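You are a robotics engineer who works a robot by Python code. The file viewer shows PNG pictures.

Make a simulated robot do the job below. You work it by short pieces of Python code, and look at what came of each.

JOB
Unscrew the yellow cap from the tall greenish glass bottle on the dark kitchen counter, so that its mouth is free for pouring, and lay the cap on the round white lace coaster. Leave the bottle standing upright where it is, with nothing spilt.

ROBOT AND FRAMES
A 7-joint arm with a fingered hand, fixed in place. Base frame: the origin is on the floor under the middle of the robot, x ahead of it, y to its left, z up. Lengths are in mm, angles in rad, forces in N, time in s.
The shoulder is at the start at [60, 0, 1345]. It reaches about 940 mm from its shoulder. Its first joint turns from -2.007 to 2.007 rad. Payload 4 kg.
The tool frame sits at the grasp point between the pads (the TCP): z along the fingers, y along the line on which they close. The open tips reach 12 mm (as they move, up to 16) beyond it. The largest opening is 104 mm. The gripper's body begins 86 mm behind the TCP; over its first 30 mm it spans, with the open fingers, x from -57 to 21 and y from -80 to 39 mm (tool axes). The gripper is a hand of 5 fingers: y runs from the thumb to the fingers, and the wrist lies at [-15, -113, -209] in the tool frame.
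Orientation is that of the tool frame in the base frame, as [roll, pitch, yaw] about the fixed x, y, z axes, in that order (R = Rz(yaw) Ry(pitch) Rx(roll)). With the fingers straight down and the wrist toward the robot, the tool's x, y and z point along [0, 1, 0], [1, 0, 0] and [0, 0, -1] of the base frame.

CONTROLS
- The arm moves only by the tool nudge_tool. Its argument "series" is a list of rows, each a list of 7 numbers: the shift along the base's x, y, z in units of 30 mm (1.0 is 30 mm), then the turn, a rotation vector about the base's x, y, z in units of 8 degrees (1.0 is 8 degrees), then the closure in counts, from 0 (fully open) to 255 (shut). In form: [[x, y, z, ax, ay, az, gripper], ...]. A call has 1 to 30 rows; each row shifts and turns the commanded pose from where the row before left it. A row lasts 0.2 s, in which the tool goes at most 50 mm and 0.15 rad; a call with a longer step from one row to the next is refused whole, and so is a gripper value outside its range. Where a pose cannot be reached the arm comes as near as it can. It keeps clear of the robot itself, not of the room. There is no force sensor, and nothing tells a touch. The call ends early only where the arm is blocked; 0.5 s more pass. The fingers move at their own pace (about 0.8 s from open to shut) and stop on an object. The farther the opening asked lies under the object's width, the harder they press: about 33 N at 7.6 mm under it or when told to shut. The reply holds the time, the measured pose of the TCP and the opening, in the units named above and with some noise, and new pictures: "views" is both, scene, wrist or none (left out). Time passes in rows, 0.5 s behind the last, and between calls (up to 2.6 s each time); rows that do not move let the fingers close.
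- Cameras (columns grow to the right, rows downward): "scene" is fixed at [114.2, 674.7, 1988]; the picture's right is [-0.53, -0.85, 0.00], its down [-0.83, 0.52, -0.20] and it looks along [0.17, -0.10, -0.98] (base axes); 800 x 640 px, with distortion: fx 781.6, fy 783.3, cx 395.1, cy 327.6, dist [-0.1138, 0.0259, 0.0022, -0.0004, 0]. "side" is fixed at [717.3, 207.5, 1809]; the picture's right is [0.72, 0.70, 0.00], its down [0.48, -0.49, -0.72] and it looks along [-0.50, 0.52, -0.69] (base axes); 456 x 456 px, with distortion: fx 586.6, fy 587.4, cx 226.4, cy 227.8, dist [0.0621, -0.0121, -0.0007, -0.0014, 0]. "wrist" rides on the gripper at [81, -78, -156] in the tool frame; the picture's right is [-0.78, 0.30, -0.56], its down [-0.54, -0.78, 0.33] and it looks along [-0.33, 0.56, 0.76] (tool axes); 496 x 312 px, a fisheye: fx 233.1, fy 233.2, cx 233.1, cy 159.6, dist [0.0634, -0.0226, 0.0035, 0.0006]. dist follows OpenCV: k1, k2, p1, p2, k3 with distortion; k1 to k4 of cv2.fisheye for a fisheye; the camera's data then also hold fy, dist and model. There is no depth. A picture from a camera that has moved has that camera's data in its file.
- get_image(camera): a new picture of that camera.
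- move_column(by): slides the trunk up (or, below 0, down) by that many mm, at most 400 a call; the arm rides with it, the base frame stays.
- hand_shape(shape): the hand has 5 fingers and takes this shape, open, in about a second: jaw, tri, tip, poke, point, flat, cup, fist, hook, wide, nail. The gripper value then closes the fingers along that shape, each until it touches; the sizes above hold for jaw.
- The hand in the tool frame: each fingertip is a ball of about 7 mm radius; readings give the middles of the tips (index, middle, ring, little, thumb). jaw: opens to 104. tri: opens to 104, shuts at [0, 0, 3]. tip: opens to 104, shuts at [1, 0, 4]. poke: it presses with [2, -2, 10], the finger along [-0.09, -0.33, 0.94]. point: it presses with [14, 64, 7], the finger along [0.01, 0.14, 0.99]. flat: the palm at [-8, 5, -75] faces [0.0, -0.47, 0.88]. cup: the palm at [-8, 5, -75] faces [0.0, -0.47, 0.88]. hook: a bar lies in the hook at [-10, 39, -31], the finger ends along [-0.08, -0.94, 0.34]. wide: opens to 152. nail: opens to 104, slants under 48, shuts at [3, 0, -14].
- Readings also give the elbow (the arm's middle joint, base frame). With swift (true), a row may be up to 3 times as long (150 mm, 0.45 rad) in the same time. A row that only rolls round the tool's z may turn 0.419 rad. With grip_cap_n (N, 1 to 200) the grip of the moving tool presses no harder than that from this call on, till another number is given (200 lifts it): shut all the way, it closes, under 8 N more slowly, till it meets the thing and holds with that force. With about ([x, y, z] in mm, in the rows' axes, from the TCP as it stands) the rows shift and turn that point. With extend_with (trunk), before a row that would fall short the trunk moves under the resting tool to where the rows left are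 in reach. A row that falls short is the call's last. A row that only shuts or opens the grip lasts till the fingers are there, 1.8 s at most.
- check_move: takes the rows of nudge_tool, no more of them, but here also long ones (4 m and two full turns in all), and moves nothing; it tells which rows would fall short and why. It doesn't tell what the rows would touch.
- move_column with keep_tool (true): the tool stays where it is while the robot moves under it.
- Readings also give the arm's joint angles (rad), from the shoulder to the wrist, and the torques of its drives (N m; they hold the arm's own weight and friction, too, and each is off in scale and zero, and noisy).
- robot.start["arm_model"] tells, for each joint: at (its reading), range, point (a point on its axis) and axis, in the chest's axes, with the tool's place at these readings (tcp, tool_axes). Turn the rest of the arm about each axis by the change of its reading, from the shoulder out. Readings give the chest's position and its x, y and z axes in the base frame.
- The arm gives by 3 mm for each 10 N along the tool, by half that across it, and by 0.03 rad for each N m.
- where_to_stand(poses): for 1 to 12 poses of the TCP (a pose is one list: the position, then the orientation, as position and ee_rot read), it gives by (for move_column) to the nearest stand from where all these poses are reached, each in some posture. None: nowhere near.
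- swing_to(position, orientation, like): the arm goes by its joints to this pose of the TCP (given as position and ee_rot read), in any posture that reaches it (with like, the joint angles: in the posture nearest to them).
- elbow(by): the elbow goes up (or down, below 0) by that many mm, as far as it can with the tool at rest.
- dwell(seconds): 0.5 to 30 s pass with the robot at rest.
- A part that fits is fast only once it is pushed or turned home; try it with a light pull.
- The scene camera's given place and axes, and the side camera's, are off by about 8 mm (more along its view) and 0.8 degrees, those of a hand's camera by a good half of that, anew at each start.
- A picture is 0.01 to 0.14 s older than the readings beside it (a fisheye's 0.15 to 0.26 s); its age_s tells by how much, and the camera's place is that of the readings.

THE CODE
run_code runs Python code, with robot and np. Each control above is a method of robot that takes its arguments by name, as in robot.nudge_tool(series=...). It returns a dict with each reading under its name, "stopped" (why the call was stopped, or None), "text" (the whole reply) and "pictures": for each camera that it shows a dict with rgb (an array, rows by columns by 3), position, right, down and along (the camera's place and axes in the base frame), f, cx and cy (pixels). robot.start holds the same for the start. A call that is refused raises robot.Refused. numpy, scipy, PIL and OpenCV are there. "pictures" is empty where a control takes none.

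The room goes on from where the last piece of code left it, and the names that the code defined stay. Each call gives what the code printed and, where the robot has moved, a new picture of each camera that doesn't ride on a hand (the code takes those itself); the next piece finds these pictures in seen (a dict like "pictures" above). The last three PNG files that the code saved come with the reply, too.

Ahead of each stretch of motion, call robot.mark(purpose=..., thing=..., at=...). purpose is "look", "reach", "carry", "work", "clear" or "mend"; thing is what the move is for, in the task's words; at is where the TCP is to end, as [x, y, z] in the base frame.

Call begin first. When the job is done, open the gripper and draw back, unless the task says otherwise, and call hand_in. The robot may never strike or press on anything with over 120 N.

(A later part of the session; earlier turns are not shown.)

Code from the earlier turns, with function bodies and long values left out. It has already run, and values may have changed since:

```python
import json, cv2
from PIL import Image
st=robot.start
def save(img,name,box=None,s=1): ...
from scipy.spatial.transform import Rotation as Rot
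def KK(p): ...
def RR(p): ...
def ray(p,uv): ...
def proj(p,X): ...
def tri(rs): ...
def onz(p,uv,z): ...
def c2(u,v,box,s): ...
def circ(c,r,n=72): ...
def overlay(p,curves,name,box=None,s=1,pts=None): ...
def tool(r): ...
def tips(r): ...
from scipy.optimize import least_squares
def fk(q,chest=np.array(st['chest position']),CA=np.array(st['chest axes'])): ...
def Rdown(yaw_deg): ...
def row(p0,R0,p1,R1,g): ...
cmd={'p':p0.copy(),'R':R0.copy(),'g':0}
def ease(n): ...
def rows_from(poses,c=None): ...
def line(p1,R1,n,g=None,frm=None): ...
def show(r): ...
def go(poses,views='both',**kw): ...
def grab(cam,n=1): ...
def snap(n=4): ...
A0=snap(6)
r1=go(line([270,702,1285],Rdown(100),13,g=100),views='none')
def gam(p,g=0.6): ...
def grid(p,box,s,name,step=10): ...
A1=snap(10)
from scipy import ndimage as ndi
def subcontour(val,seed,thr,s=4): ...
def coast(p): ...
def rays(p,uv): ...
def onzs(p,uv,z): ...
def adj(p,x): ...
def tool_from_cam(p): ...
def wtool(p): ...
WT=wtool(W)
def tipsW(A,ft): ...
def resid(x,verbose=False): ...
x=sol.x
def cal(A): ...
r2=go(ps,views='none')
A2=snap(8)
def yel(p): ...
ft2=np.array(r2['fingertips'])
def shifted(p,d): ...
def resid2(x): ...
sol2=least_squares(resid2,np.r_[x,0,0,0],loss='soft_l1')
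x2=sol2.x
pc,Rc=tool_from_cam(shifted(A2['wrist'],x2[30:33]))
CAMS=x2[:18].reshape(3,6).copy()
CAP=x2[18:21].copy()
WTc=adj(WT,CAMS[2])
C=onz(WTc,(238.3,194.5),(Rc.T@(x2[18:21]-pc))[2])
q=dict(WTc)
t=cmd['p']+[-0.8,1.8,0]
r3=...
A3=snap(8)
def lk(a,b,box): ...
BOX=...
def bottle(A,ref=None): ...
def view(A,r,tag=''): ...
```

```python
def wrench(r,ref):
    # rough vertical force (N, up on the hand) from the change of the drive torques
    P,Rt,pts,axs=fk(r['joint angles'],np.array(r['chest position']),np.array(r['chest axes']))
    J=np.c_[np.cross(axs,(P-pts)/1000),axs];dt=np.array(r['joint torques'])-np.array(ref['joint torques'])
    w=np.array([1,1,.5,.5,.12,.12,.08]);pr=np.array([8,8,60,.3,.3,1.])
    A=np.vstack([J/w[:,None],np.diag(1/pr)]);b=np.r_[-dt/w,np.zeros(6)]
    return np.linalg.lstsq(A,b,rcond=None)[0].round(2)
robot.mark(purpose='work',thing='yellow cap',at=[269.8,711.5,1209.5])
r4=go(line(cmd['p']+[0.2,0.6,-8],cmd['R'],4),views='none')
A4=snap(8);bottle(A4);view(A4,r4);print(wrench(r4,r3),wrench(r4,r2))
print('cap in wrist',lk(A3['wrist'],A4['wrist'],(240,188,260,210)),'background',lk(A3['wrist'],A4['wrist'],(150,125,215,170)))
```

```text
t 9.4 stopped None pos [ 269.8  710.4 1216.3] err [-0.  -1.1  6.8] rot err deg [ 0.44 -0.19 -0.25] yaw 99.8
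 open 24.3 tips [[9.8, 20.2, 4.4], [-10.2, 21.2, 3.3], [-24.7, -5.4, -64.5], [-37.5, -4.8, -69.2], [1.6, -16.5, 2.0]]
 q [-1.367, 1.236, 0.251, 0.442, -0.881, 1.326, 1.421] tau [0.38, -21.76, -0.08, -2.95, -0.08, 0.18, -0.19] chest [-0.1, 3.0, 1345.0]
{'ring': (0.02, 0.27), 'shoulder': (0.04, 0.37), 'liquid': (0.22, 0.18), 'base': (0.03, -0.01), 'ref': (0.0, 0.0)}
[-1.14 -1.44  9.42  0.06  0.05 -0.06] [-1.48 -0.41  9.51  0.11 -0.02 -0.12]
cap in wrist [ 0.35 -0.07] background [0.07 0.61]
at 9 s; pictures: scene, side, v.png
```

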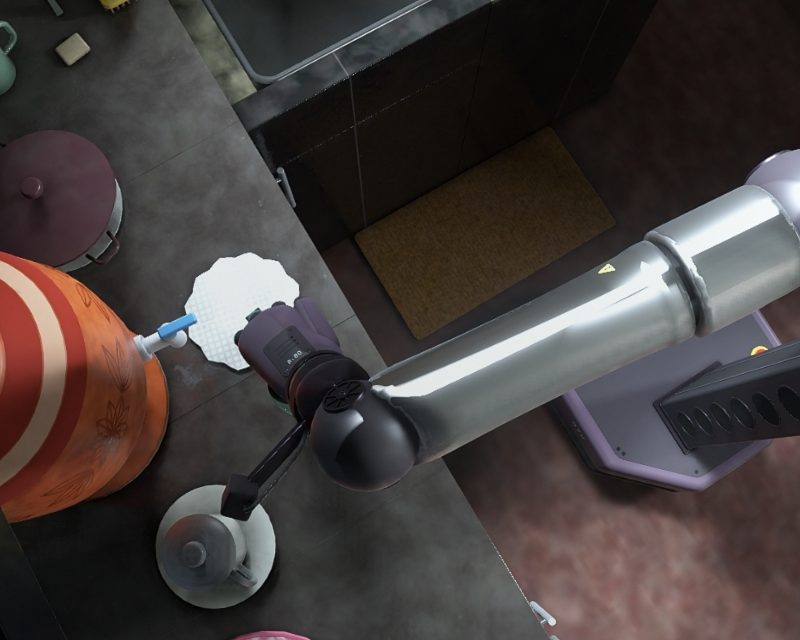

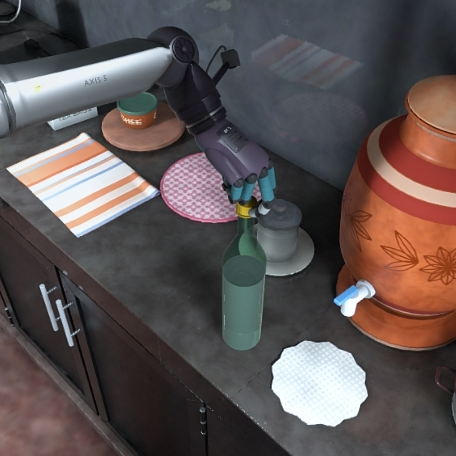

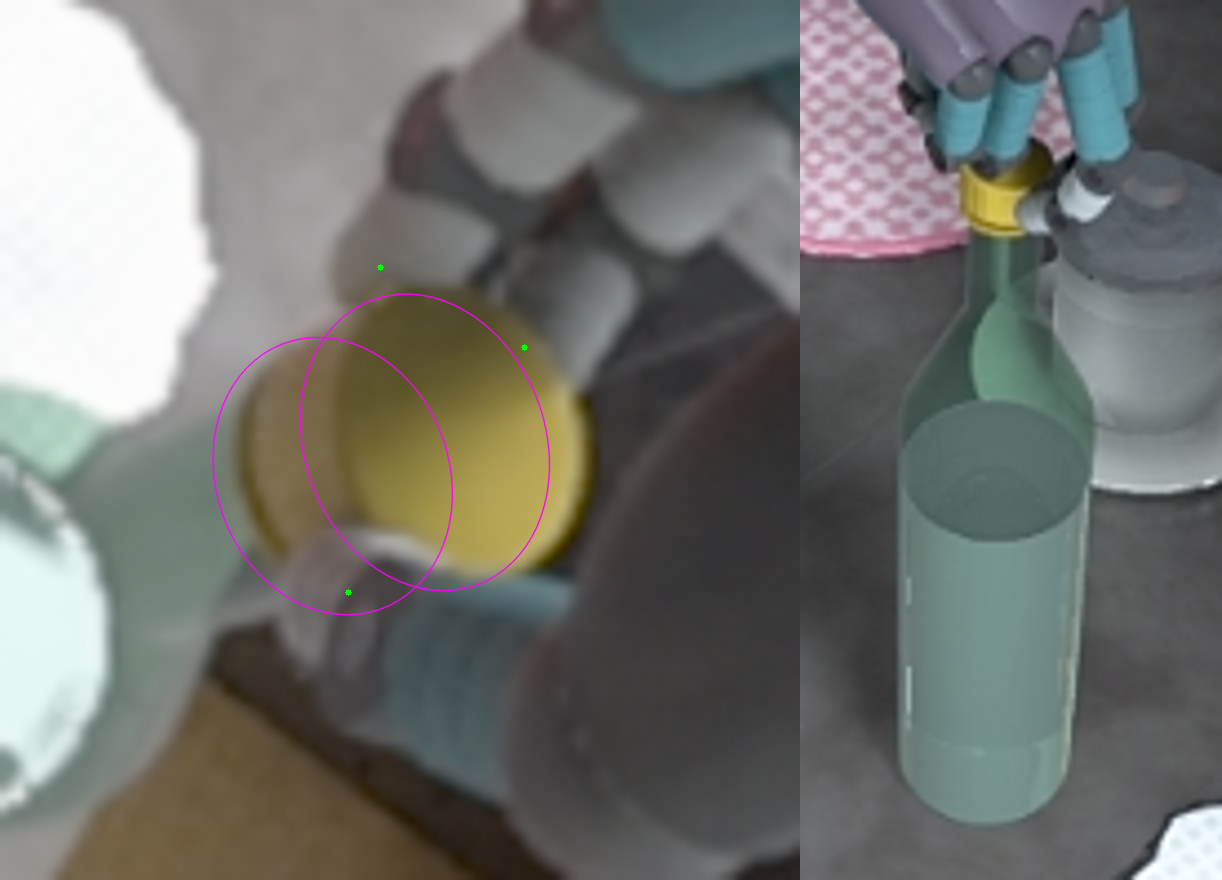

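```python
CT=np.array([-1.4,2.5,0])
def yaw_of(R): return np.degrees(np.arctan2(R[1,0],R[0,0]))%360
def turn(y1,n,dp=(0,0,0),g=None,frm=None,prof=None):
    pa,Ra,ga=frm if frm else (cmd['p'],cmd['R'],cmd['g'])
    y0=yaw_of(Ra);ax=pa+Ra@CT;out=[]
    for s in (ease(n) if prof is None else prof):
        R=Rdown(y0+(y1-y0)*s);out.append((ax+np.array(dp)*s-R@CT,R,ga if g is None else g))
    return out
ps=line(cmd['p']+[-0.5,0,-10],cmd['R'],4)
ps+=turn(140,10,frm=ps[-1])
robot.mark(purpose='work',thing='yellow cap',at=[round(float(v),1) for v in ps[-1][0]])
r5=go(ps,views='none')
A5=snap(8);bottle(A5);view(A5,r5);print(wrench(r5,r3))
print('cap in wrist',lk(A3['wrist'],A5['wrist'],(240,188,260,210)))
save(gam(A5['wrist'],.7)['rgb'],'w.png',None,2.4)
```

```text
t 12.5 stopped None pos [ 271.3  710.4 1213.5] err [ 1.9  0.8 14. ] rot err deg [ 0.97 -0.15 -0.6 ] yaw 139.4
 open 24.3 tips [[8.9, 21.4, 4.0], [-11.1, 16.5, 1.2], [-24.7, -5.4, -64.5], [-37.5, -4.8, -69.2], [10.7, -14.8, 1.0]]
 q [-1.143, 1.038, 0.447, 0.892, -0.934, 0.792, 0.93] tau [-1.89, -9.37, 1.4, 2.34, 1.05, 1.09, -0.48] chest [1.0, 1.3, 1345.4]
{'ring': (2.68, -1.58), 'shoulder': (0.15, 0.37), 'liquid': (2.27, -1.33), 'base': (2.71, -0.83), 'ref': (-0.0, 0.0)}
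[ 3.01 -4.39 23.34  0.3  -0.21 -0.41]
cap in wrist [ 1.5  -2.54]
at 12 s; pictures: scene, side, v.png, w.png
```

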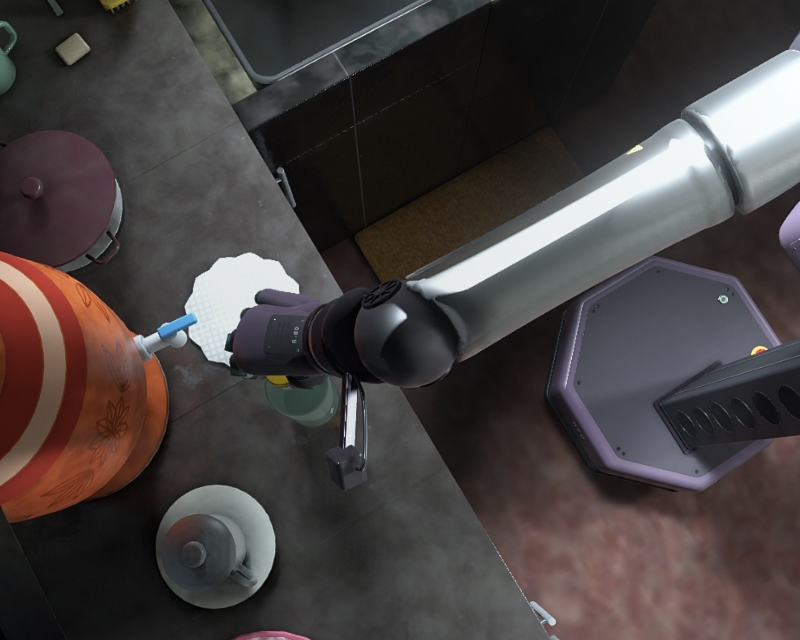

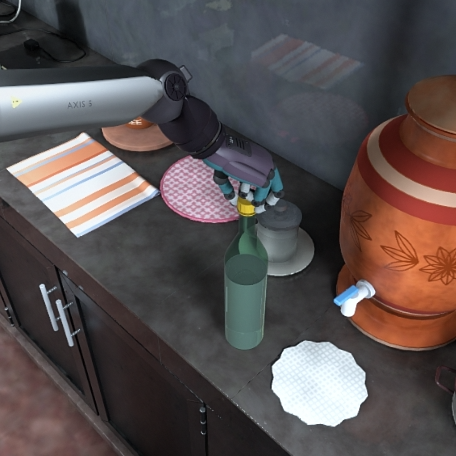

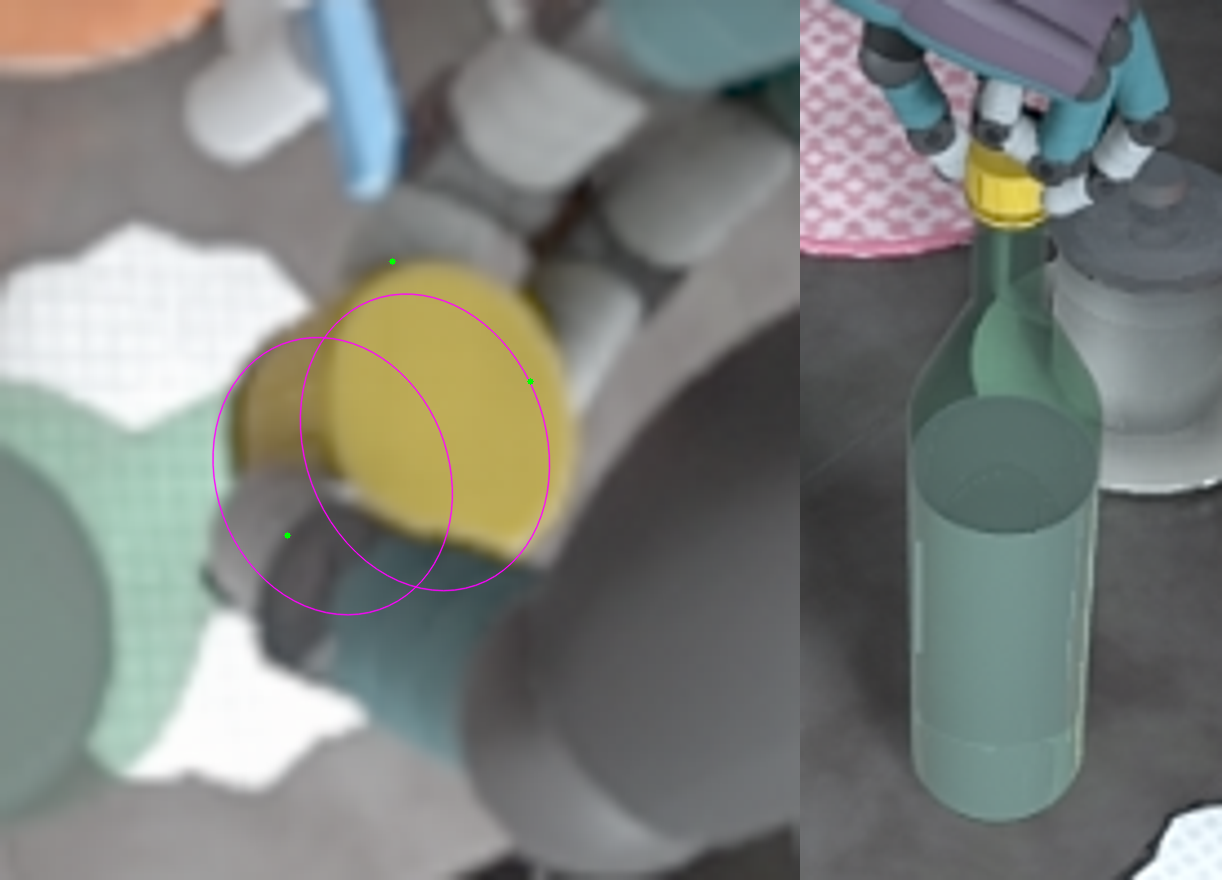

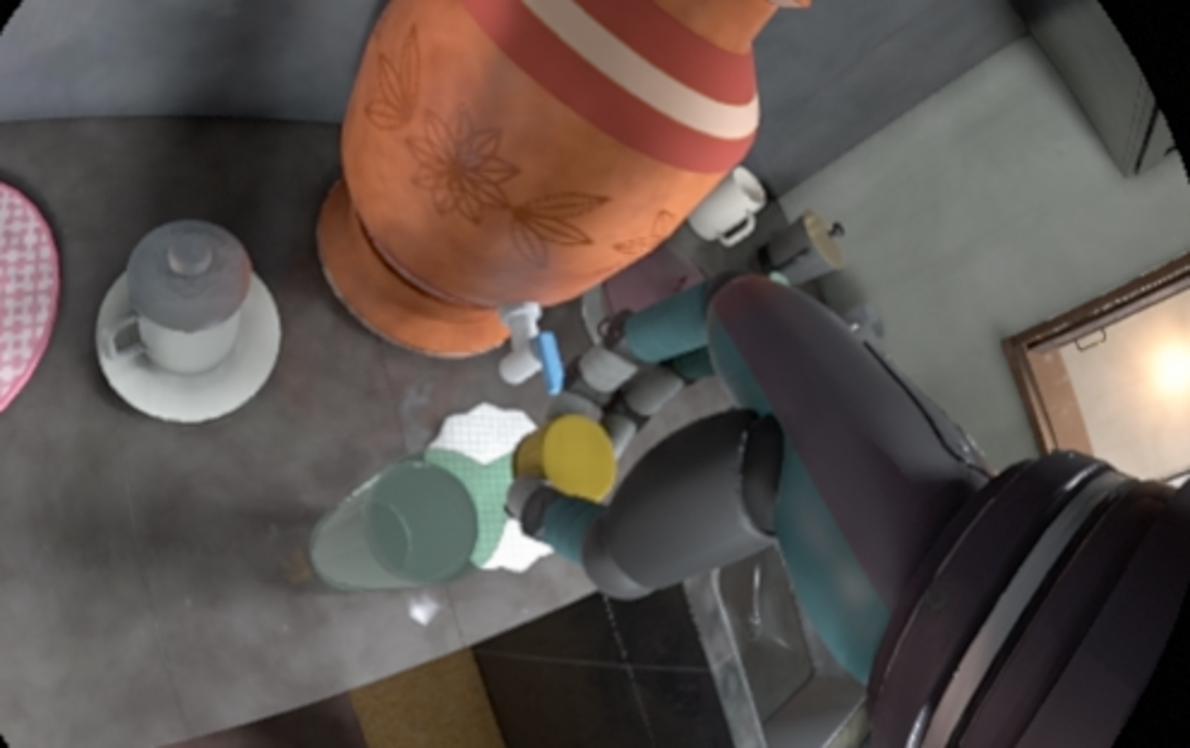

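```python
A5=snap(16)
def crop(p,box,s,g=.8): return np.array(Image.fromarray(gam(p,g)['rgb']).crop(box).resize(((box[2]-box[0])*s,(box[3]-box[1])*s),Image.LANCZOS))
Image.fromarray(np.hstack([crop(A['side'],(228,186,268,232),10) for A in (A1,A4,A5)])).save('a.png')
def stretch(p,box,s,lo,hi):
    f=((p['f32'][box[1]:box[3],box[0]:box[2]]-lo)/(hi-lo)*255).clip(0,255).astype(np.uint8)
    return cv2.resize(f,None,fx=s,fy=s,interpolation=cv2.INTER_CUBIC)
Image.fromarray(np.hstack([stretch(A['side'],(214,215,276,358),6,40,150) for A in (A1,A4,A5)])).save('b.png')
Image.fromarray(np.hstack([stretch(A['scene'],(255,340,355,435),6,20,130) for A in (A0,A5)])).save('c.png')
```

```text
at 12 s; pictures: a.png, b.png, c.png
```

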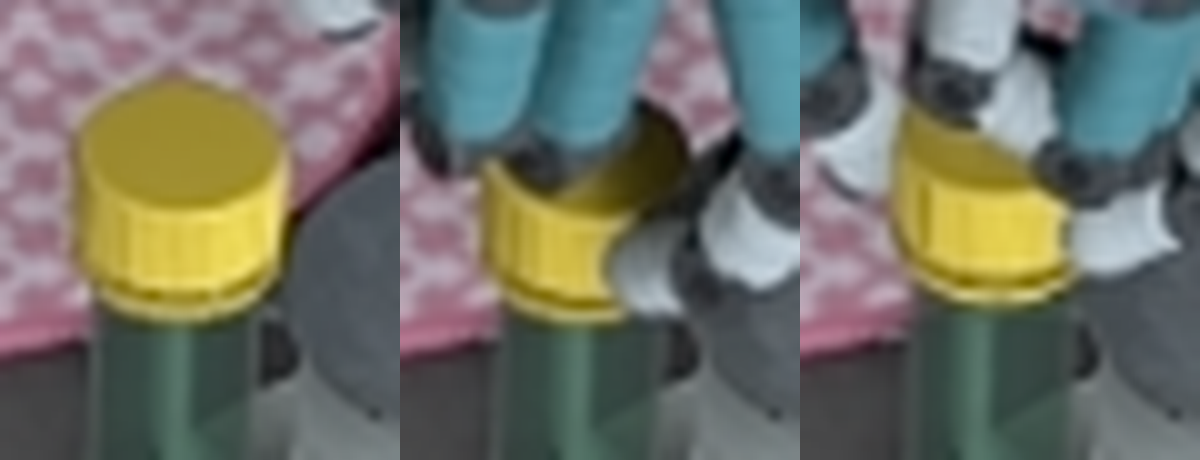

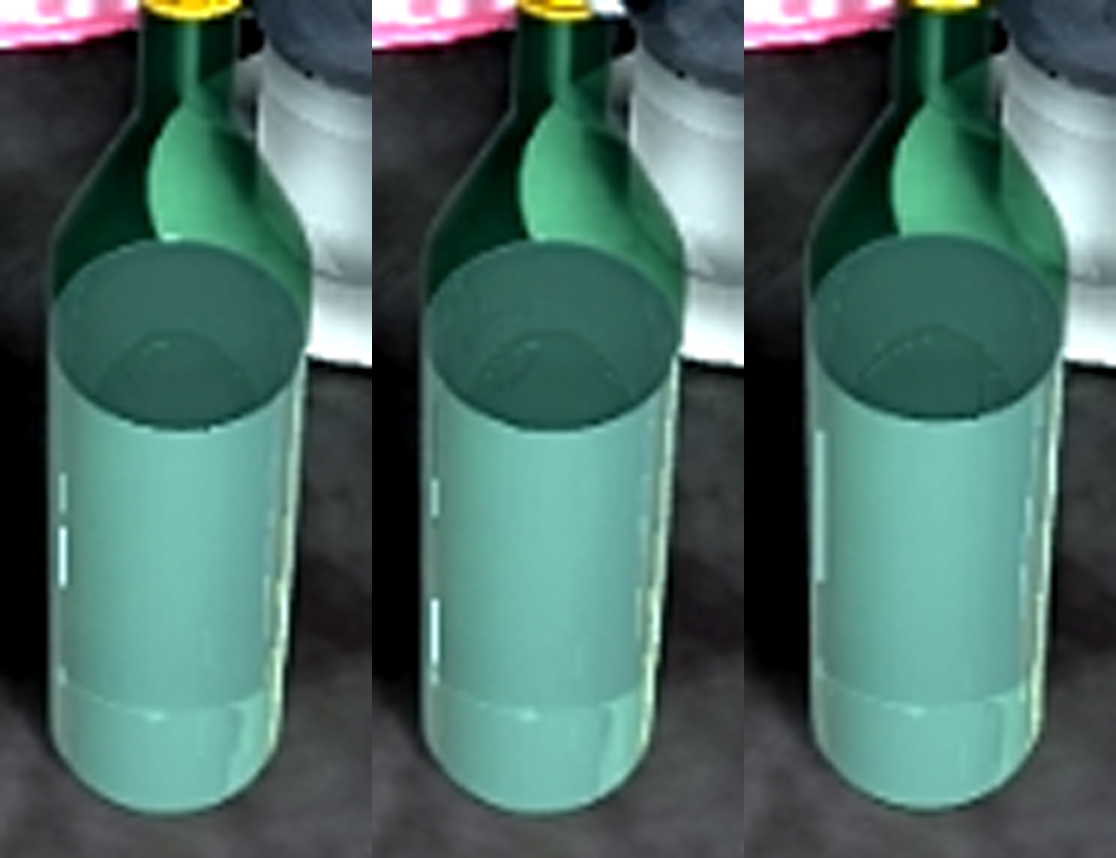

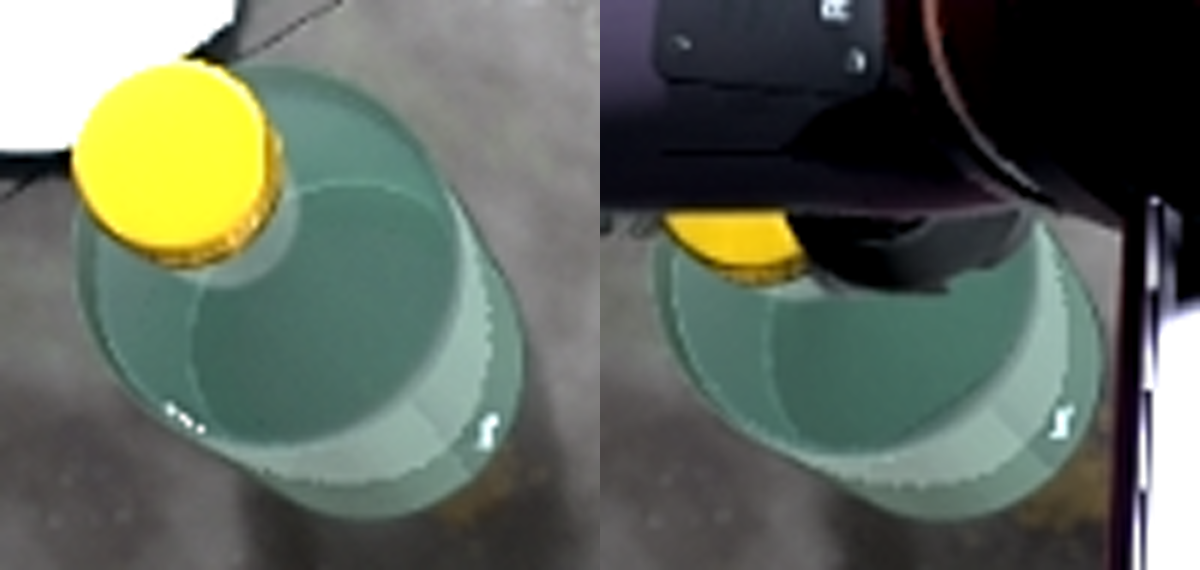

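```python
def give(r):
    P,Rt,pts,axs=fk(r['joint angles'],np.array(r['chest position']),np.array(r['chest axes']));p,R=tool(r)
    return (p-P).round(1),(Rot.from_matrix(R@Rt.T).as_rotvec()*1000).round(1)
r5b=robot.dwell(seconds=0.5);show(r5b)
r5c=robot.dwell(seconds=0.5);show(r5c)
for r_ in (st,r1,r2,r3,r4,r5,r5b,r5c): print(give(r_))
def jac(r):
    P,Rt,pts,axs=fk(r['joint angles'],np.array(r['chest position']),np.array(r['chest axes']))
    return P,Rt,pts,axs,np.c_[np.cross(axs,(P-pts)/1000),axs]
def gbasis(r):
    P,Rt,pts,axs,J=jac(r);g=np.array([0,0,9.81])
    def mom(v,upto): 
        t=axs@np.cross(v,g);t[upto:]=0;return t
    return np.c_[mom((pts[3]-pts[1])/1000,3),mom((pts[5]-pts[3])/1000,5),mom(Rt[:,0],7),mom(Rt[:,1],7),mom(Rt[:,2],7)]
FREE=[st,r1,r2]
def fitg():
    global GP
    w=np.array([.6,.8,.4,.4,.08,.08,.04])
    A=np.vstack([np.c_[gbasis(r_),np.eye(7)]/w[:,None] for r_ in FREE]+[np.c_[np.zeros((7,5)),np.diag(1/w)],np.c_[np.diag([0,0,50,0,0]),np.zeros((5,7))]])
    b=np.concatenate([np.array(r_['joint torques'])/w for r_ in FREE]+[np.zeros(12)])
    GP=np.linalg.lstsq(A,b,rcond=None)[0]
fitg();print(GP.round(3))
def wrench(r):
    P,Rt,pts,axs,J=jac(r);dt=np.array(r['joint torques'])-np.c_[gbasis(r),np.eye(7)]@GP
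    w=np.array([.8,1.2,.5,.6,.12,.12,.06]);pr=np.array([8,8,80,.25,.25,1.])
    A=np.vstack([J/w[:,None],np.diag(1/pr)]);b=np.r_[-dt/w,np.zeros(6)]
    return np.linalg.lstsq(A,b,rcond=None)[0].round(2)
for r_ in (st,r1,r2,r3,r4,r5,r5b,r5c): print(wrench(r_))
```

```text
t 13.0 stopped None pos [ 271.2  710.3 1213.5] err [ 1.8  0.7 14. ] rot err deg [ 1.02 -0.26 -0.55] yaw 139.5
 open 24.3 tips [[8.9, 21.4, 4.0], [-11.1, 16.5, 1.2], [-24.7, -5.4, -64.5], [-37.5, -4.8, -69.2], [10.7, -14.8, 1.0]]
 q [-1.143, 1.038, 0.449, 0.892, -0.934, 0.791, 0.929] tau [-2.38, -9.21, 1.35, 2.15, 0.99, 1.07, -0.43] chest [0.9, 1.2, 1345.4]
t 13.5 stopped None pos [ 271.2  710.3 1213.5] err [ 1.8  0.7 14. ] rot err deg [ 1.02 -0.26 -0.55] yaw 139.5
 open 24.3 tips [[8.9, 21.4, 4.0], [-11.1, 16.5, 1.2], [-24.7, -5.4, -64.5], [-37.5, -4.8, -69.2], [10.7, -14.8, 1.0]]
 q [-1.143, 1.038, 0.449, 0.892, -0.934, 0.791, 0.929] tau [-2.17, -9.05, 1.18, 2.37, 0.93, 1.12, -0.48] chest [0.9, 1.2, 1345.4]
(array([-0.2,  2.8,  0.1]), array([-2.8,  0.8, -0.2]))
(array([-2.2,  2.9, -0.5]), array([-0.5,  2.3, -0.7]))
(array([-1.1,  1.8, -1.4]), array([-0.9,  1.5, -0.1]))
(array([ 0.1,  1.1, -1.6]), array([-1.7,  0.4, -2.9]))
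(array([-0.5,  2.8, -2. ]), array([-3.8, -0.5,  0.7]))
(array([-1.5,  2.5, -3.3]), array([-3.7,  2. ,  1.7]))
(array([-0.5,  2. , -3.7]), array([-4.1, -1.1,  0.4]))
(array([-0.5,  2. , -3.7]), array([-4.1, -1.1,  0.4]))
[ 7.176e+00  1.696e+00 -4.000e-03  8.500e-02  1.582e+00 -2.100e-02
 -1.177e+00  8.000e-02  2.570e-01  2.200e-02  6.000e-02  8.000e-03]
[ 0.66  0.67 -1.37 -0.07  0.03 -0.03]
[-0.17 -0.06  0.66 -0.01 -0.02 -0.01]
[-0.1  -0.04  0.07 -0.    0.01  0.02]
[-0.41  1.17  0.26  0.03 -0.06 -0.06]
[-1.19  0.25  9.61  0.07  0.02 -0.16]
[ 2.34  0.56 21.73  0.2  -0.09 -0.4 ]
[ 2.44  0.11 21.75  0.23 -0.   -0.3 ]
[ 2.140e+00  2.400e-01  2.214e+01  2.200e-01  1.000e-02 -3.500e-01]
at 13 s; pictures: scene, side
```

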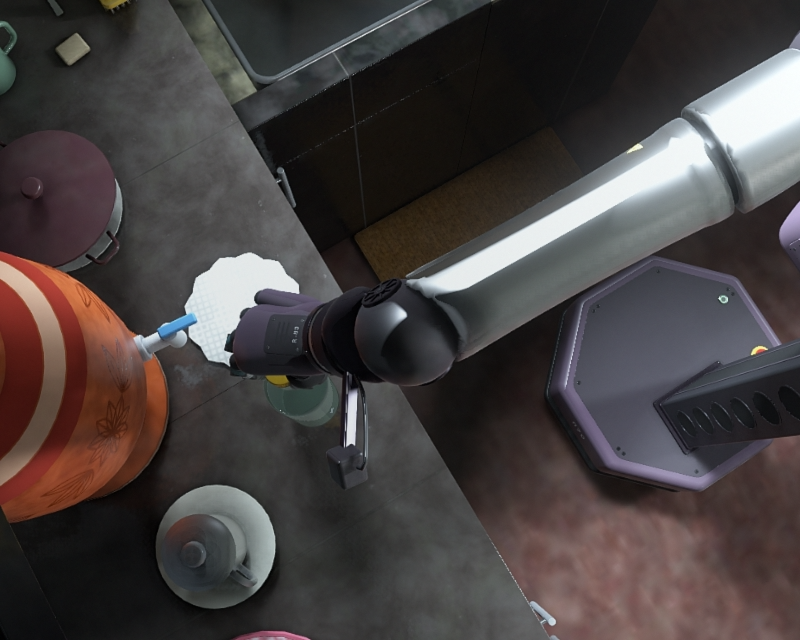

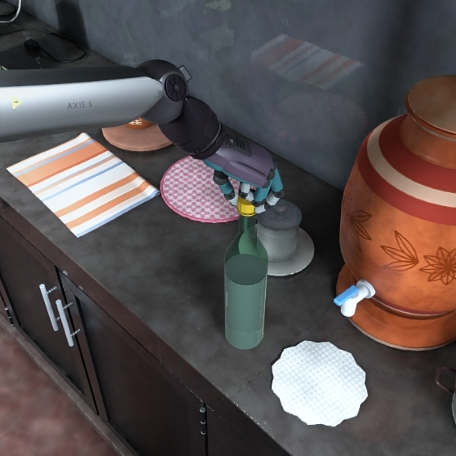

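```python
ZC=880.;B0=np.array([CAP[0],CAP[1],ZC]);HB=CAP[2]-ZC
REF=cal(A0)
def samples():
    out=[]
    for cam in ('side','scene'):
        p=REF[cam];v=p['position'][:2]-B0[:2];a0=np.arctan2(v[1],v[0]);d=np.linalg.norm(v)
        def pt(r,h,a): return B0+[r*np.cos(a),r*np.sin(a),h]
        def add(X,tan,kind):
            u=proj(p,X)[0];t=proj(p,X+tan)[0]-u;t/=np.linalg.norm(t);out.append((cam,X,np.array([t[1],-t[0]]),t,kind))
        tg=lambda a:np.array([-np.sin(a),np.cos(a),0])
        if cam=='side':
            for sgn in (-1,1):
                for h in np.arange(25,200 if sgn<0 else 150,15): add(pt(36.5,h,a0+sgn*np.arccos(37/d)),np.array([0,0,1.]),'b')
            for h in (282,292,302): add(pt(12.8,h,a0-np.arccos(13/d)),np.array([0,0,1.]),'b')
            for a in np.radians(np.arange(-60,61,15)): add(pt(36,2,a0+a),tg(a0+a),'b')
            for a in np.radians(np.arange(-60,61,20)): add(pt(35,186,a0+a),tg(a0+a),'l')
            for a in np.radians(np.arange(-45,46,15)): add(pt(15,HB-21.5,a0+a),tg(a0+a),'c')
        else:
            for a in np.radians(np.arange(-75,76,15)): add(pt(36,2,a0+a),tg(a0+a),'b')
            for a in np.radians(np.arange(0,360,15)):
                if np.cos(a)<0.15: add(pt(36.5,205,a0+a),tg(a0+a),'b')
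            for a in np.radians(np.arange(0,360,20)):
                add(pt(15.7,HB if np.cos(a)<0 else HB-19,a0+a),tg(a0+a),'c')
    return out
SM=samples()
def prof(img,u,n,t,s):
    pts=u[None,None]+s[:,None,None]*n+np.array([-1.5,-.5,.5,1.5])[None,:,None]*t
    return np.stack([ndi.map_coordinates(img[...,c],[pts[...,1],pts[...,0]],order=1).mean(1) for c in range(3)],-1)
def move(X,v,kind):
    h=(X[2]-ZC)/HB;tl=np.array(v[2:4]);rr=X[:2]-B0[:2]
    dz=(np.hypot(*tl)*35-(0 if kind=='l' else tl@rr))/HB
    return X+np.r_[np.array(v[:2])+tl*h,dz+(v[4] if kind=='c' else 0)]
def bfit(A,v0,draw=False,use_cap=True):
    G={c:cv2.GaussianBlur(A[c]['f32'],(0,0),.6) for c in ('side','scene')};G0={c:cv2.GaussianBlur(A0[c]['f32'],(0,0),.6) for c in G}
    v=np.array(v0,float);s=np.arange(-2.5,2.6,.5)
    for it,rg in enumerate((3.,1.5,1.)):
        M=[]
        for cam,X,n,t,kind in SM:
            if kind=='c' and not use_cap: continue
            u0=proj(REF[cam],X)[0];a=prof(G0[cam],u0,n,t,s);a0=a-a.mean(0)
            if np.sqrt((a0**2).mean())<2.5: continue
            u1=proj(REF[cam],move(X,v,kind))[0];ds=np.arange(-rg,rg+.01,.05);cost=[]
            for d in ds:
                b=prof(G[cam],u1+d*n,n,t,s);b0=b-b.mean(0)
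                cost.append(1-(a0*b0).sum()/np.sqrt((a0**2).sum()*(b0**2).sum()+1e-9))
            i=int(np.argmin(cost));b=prof(G[cam],u1+ds[i]*n,n,t,s)
            if cost[i]<.06 and 0<i<len(ds)-1 and np.abs(b.mean(0)-a.mean(0)).max()<35: M.append((cam,X,n,kind,u1+ds[i]*n))
        f=lambda w:np.r_[[(proj(REF[cam],move(X,w,kind))[0]-u)@n/.15 for cam,X,n,kind,u in M],w[4]/20]
        so=least_squares(f,v+1e-3,loss='cauchy');v=so.x
    sd=np.sqrt(np.diag(np.linalg.pinv(so.jac.T@so.jac)))
    print('base',v[:2].round(2),'lean at top',v[2:4].round(2),'cap rise',v[4].round(2),'sd',sd.round(2),'n',len(M),'med res',np.median(np.abs(so.fun)).round(2))
    if draw:
        ims=[]
        for cam,box,sc in (('side',(205,185,285,360),5),('scene',(255,335,355,435),8)):
            q=dict(REF[cam]);q['rgb']=gam(A[cam],.7)['rgb']
            im=overlay(q,[],None,box,sc,np.array([move(X,v,k) for c,X,n,k,u in M if c==cam]+[B0]));ims.append(np.pad(im,((0,875-im.shape[0]),(0,0),(0,0))))
        Image.fromarray(np.hstack(ims)).save('f.png')
    return v
for A in (A2,A3,A4): bfit(A,np.zeros(5))
v5=bfit(A5,[2.7,5,-3.5,-.8,0],True)
```

```text
base [-0.01 -0.  ] lean at top [0.   0.05] cap rise -0.14 sd [0.12 0.14 0.28 0.28 0.27] n 48 med res 0.02
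base [-0.02 -0.02] lean at top [ 0.29 -0.08] cap rise -0.17 sd [0.11 0.12 0.34 0.36 0.36] n 48 med res 0.05
base [0.05 0.01] lean at top [1.   0.09] cap rise -0.11 sd [0.12 0.13 0.36 0.38 0.36] n 48 med res 0.32
base [2.63 4.75] lean at top [-2.97 -0.29] cap rise -0.19 sd [0.09 0.11 0.19 0.2  0.23] n 63 med res 0.5
at 13 s; pictures: f.png
```

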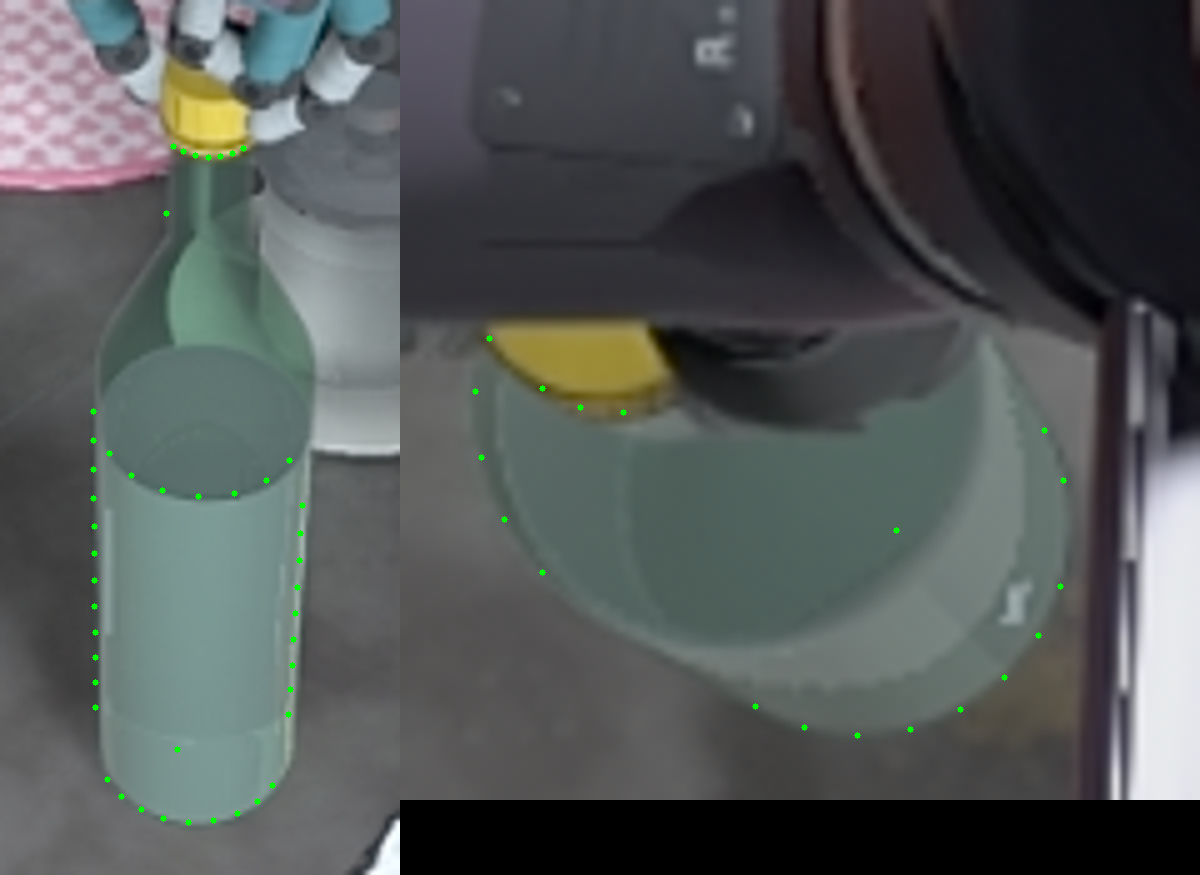

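```python
ps=line(cmd['p']+[4.3,-0.7,-9],cmd['R'],5)
robot.mark(purpose='work',thing='yellow cap',at=[round(float(v),1) for v in ps[-1][0]])
r6=go(ps,views='none')
A6=snap(8);v6=bfit(A6,[2.6,4.8,0,0,0],True);view(A6,r6);print(wrench(r6))
```

```text
t 15.0 stopped None pos [ 274.2  710.  1210.9] err [ 0.5  1.1 20.4] rot err deg [ 1.51 -0.22 -0.09] yaw 139.9
 open 24.9 tips [[7.7, 19.8, 3.9], [-11.1, 16.5, 1.2], [-24.7, -5.4, -64.5], [-37.5, -4.8, -69.2], [11.7, -13.9, 1.5]]
 q [-1.134, 1.044, 0.447, 0.897, -0.935, 0.77, 0.923] tau [0.04, 0.0, -0.32, 5.62, 1.33, 2.39, -0.62] chest [0.1, -0.2, 1343.9]
base [2.43 5.15] lean at top [ 0.16 -0.92] cap rise -0.22 sd [0.09 0.1  0.25 0.19 0.26] n 64 med res 0.36
[ 0.25  1.56 32.3   0.3  -0.17 -0.38]
at 15 s; pictures: scene, side, f.png, v.png
```

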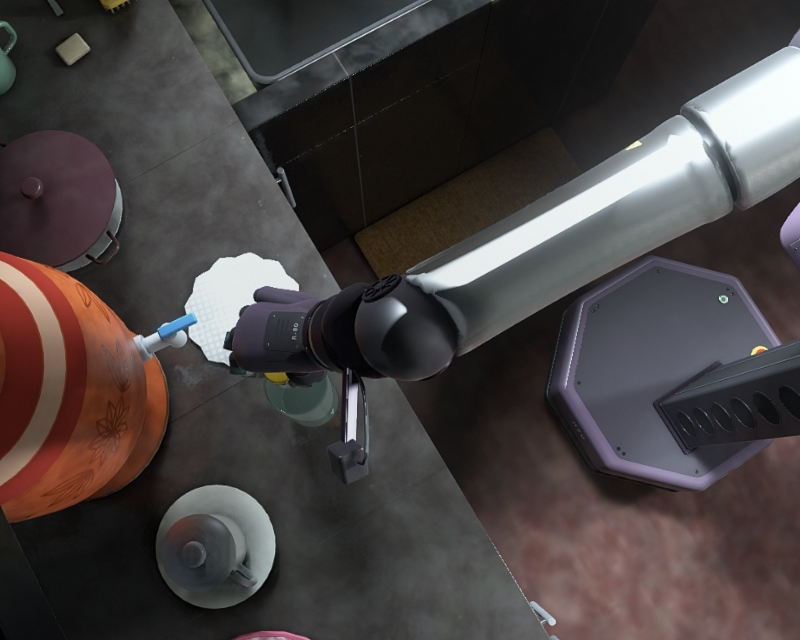

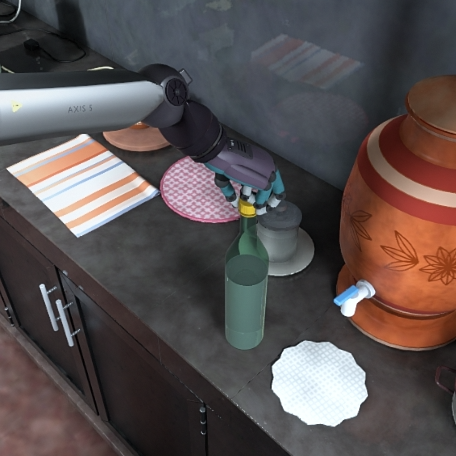

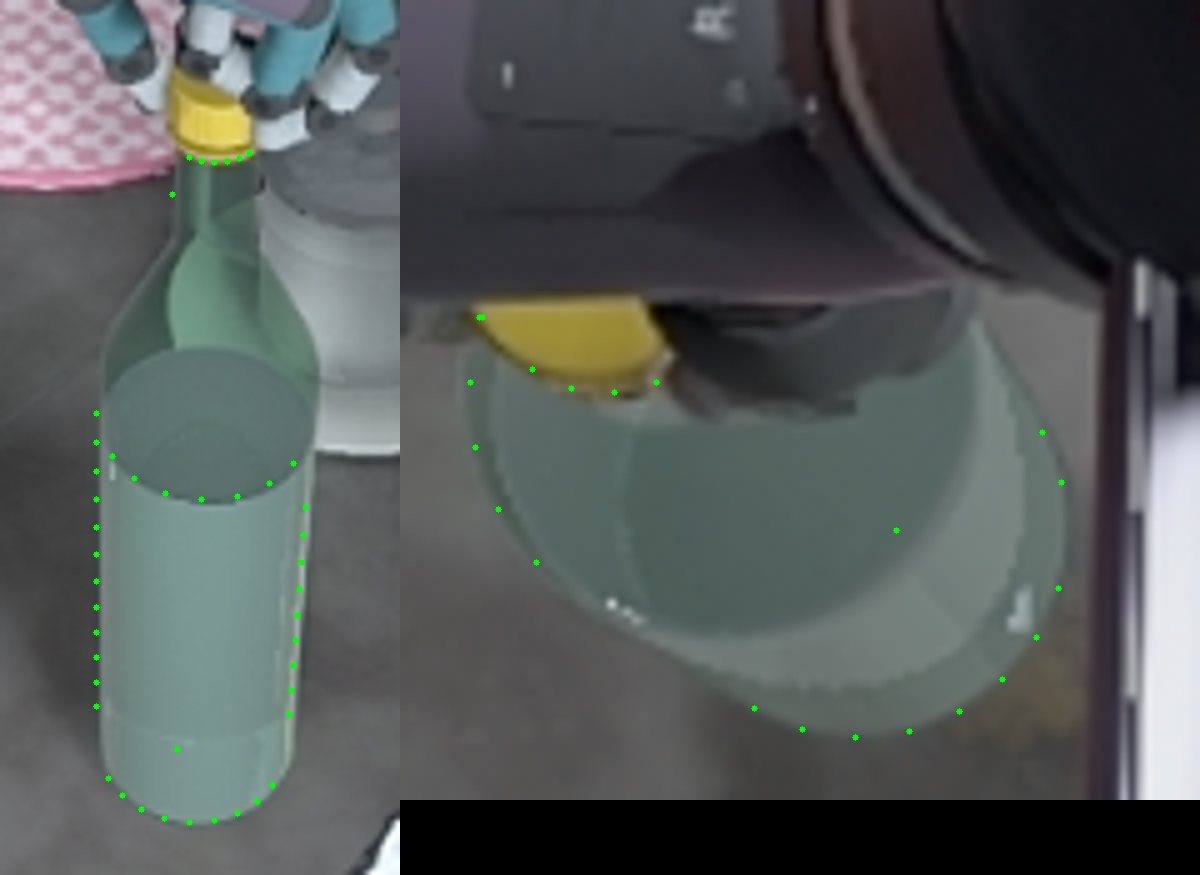

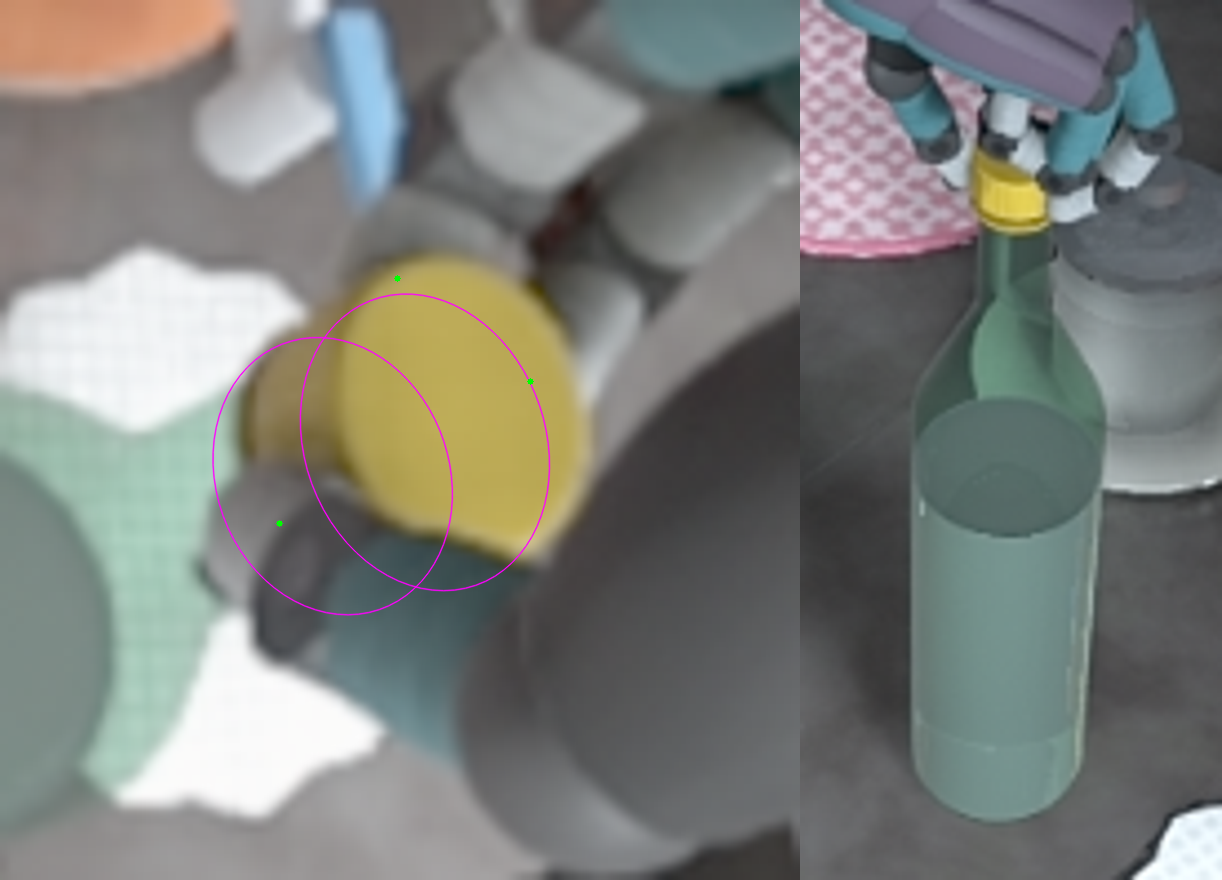

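```python
def c3(r):
    t=np.array(r['fingertips'])[[0,1,4],:2]
    return least_squares(lambda v:np.hypot(*(t-v[:2]).T)-v[2],[0,0,20]).x.round(1)
print(c3(r3),c3(r5),c3(r6),onz(WTc,(242.4,190.5),-10.5))
CT=np.array([1.1,2.0,0])
ps=line(cmd['p']+[-0.2,1.2,0],cmd['R'],1)
ps+=turn(160,7,frm=ps[-1])
robot.mark(purpose='work',thing='yellow cap',at=[round(float(v),1) for v in ps[-1][0]])
r7=go(ps,views='none')
A7=snap(8);v7=bfit(A7,v6,True);view(A7,r7);print(wrench(r7),c3(r7))
```

```text
[-2.   3.1 19.9] [ 2.8  3.  19.4] [ 1.1  1.9 19. ] [  2.62796341   1.93103902 -10.5       ]
t 17.2 stopped None pos [ 276.8  710.7 1208.6] err [ 2.5  0.7 18.1] rot err deg [ 1.61 -0.04 -0.38] yaw 159.6
 open 23.8 tips [[8.5, 21.4, 3.6], [-10.5, 13.1, -1.3], [-24.7, -5.4, -64.5], [-37.5, -4.8, -69.2], [18.5, -13.0, -0.7]]
 q [-0.988, 1.075, 0.642, 0.922, -0.867, 0.661, 0.466] tau [-2.41, -2.09, -0.55, 5.34, 0.71, 2.89, -0.59] chest [-1.1, 1.6, 1344.6]
base [1.72 6.  ] lean at top [-0.45 -0.83] cap rise 0.02 sd [0.1  0.11 0.23 0.21 0.23] n 63 med res 0.42
[ 2.94  2.01 29.97  0.31 -0.08 -0.45] [ 5.7  1.9 19.7]
at 17 s; pictures: scene, side, f.png, v.png
```

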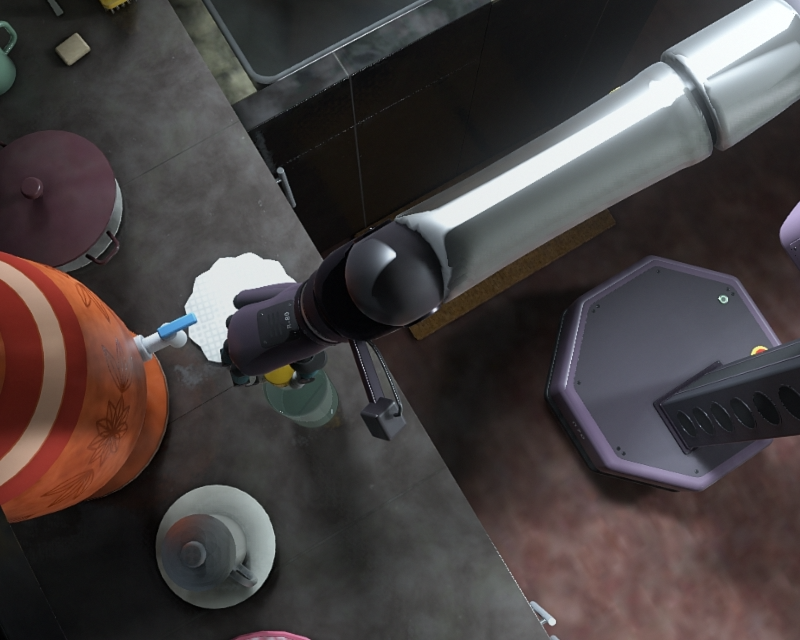

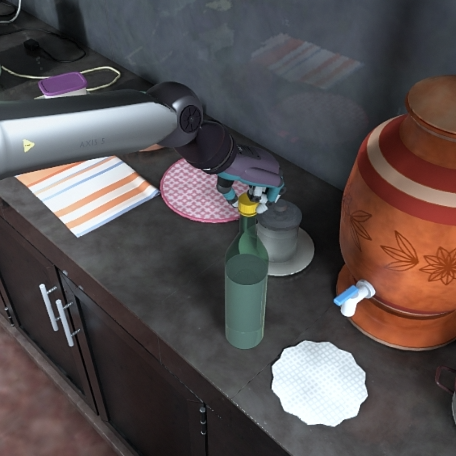

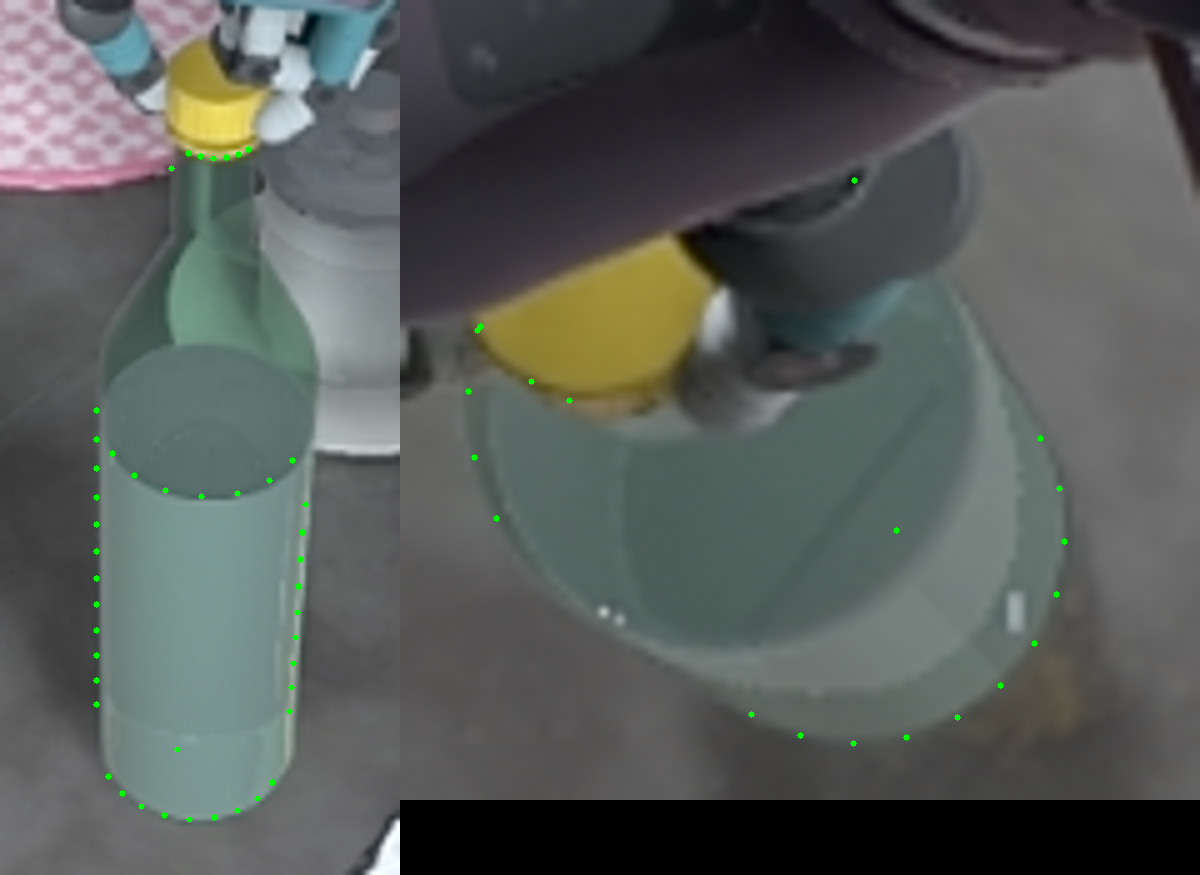

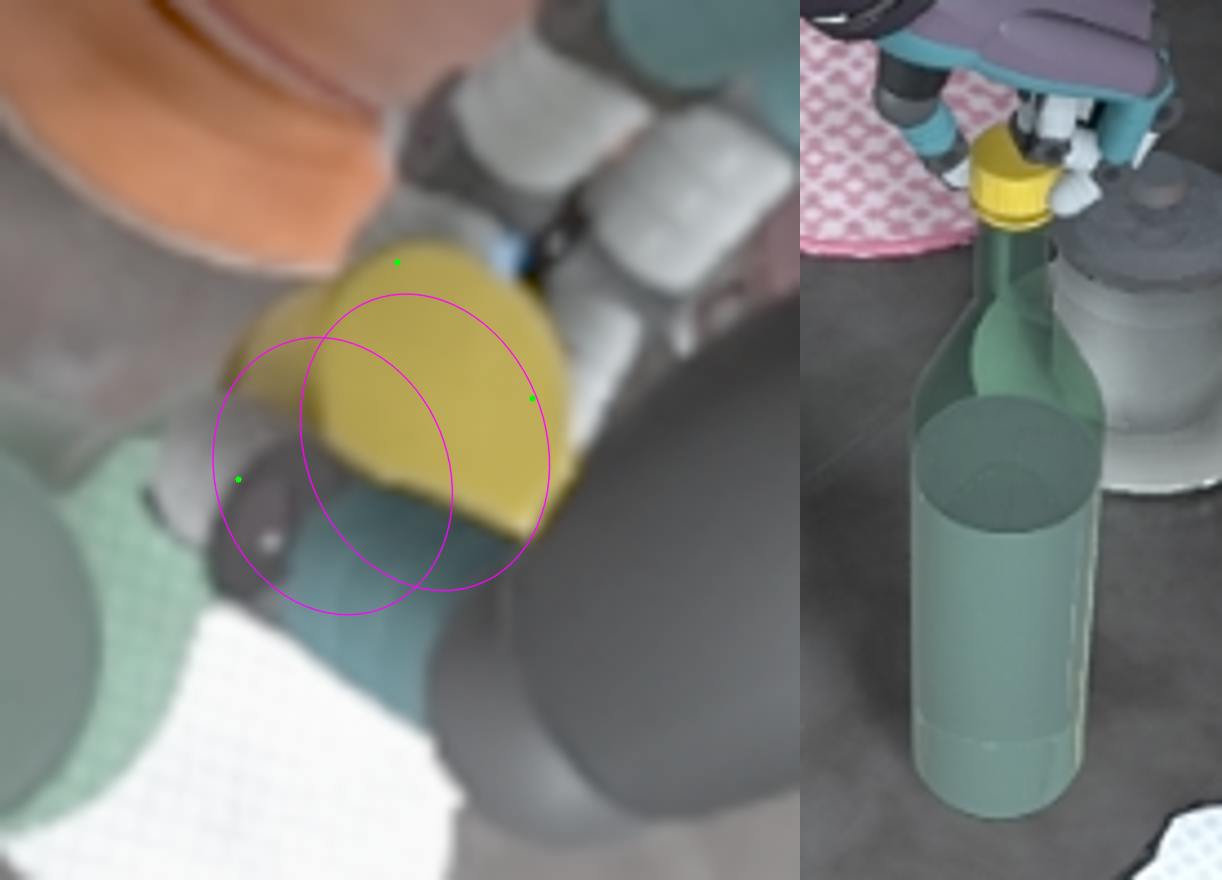

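```python
AX=CAP[:2]+v7[:2]
Ru=Rdown(128);pu=np.r_[AX-(Ru@np.array([-1.6,2.7,0]))[:2]-[0.8,-2.5],1211.]
print(cmd['p'],pu)
pa,ya=cmd['p'].copy(),yaw_of(cmd['R'])
ps=[]
for s in ease(8):
    sz=s**1.5
    ps.append((np.r_[pa[:2]+(pu[:2]-pa[:2])*s,pa[2]+(pu[2]-pa[2])*sz],Rdown(ya+(128-ya)*s),255))
ps+=[(pu,Ru,255),(pu,Ru,190),(pu,Ru,170),(pu,Ru,150),(pu,Ru,125)]
robot.mark(purpose='mend',thing='yellow cap',at=[round(float(v),1) for v in pu])
r8=go(ps,views='none')
A8=snap(12);v8=bfit(A8,[v7[0],v7[1],0,0,0],True);view(A8,r8);print(wrench(r8))
```

```text
[ 274.25129166  710.0471351  1190.5       ] [ 268.82140456  717.09283055 1211.        ]
t 20.7 stopped None pos [ 269.3  715.2 1210.7] err [ 0.5 -1.9 -0.3] rot err deg [ 0.11  0.13 -0.12] yaw 127.9
 open 51.8 tips [[9.1, 32.7, 4.2], [-8.8, 34.2, 3.5], [-25.0, -6.1, -56.2], [-36.9, -8.2, -62.5], [-0.3, -34.2, 2.5]]
 q [-1.223, 1.084, 0.386, 0.785, -0.937, 0.937, 1.103] tau [-0.3, -28.18, 1.37, -5.8, -0.54, -0.24, -0.01] chest [1.7, 4.3, 1346.3]
base [-4.4   8.07] lean at top [ 0.04 -0.26] cap rise -0.07 sd [0.14 0.11 0.34 0.22 0.27] n 48 med res 0.31
[0.39 0.37 0.05 0.05 0.04 0.  ]
at 21 s; pictures: scene, side, f.png, v.png
```

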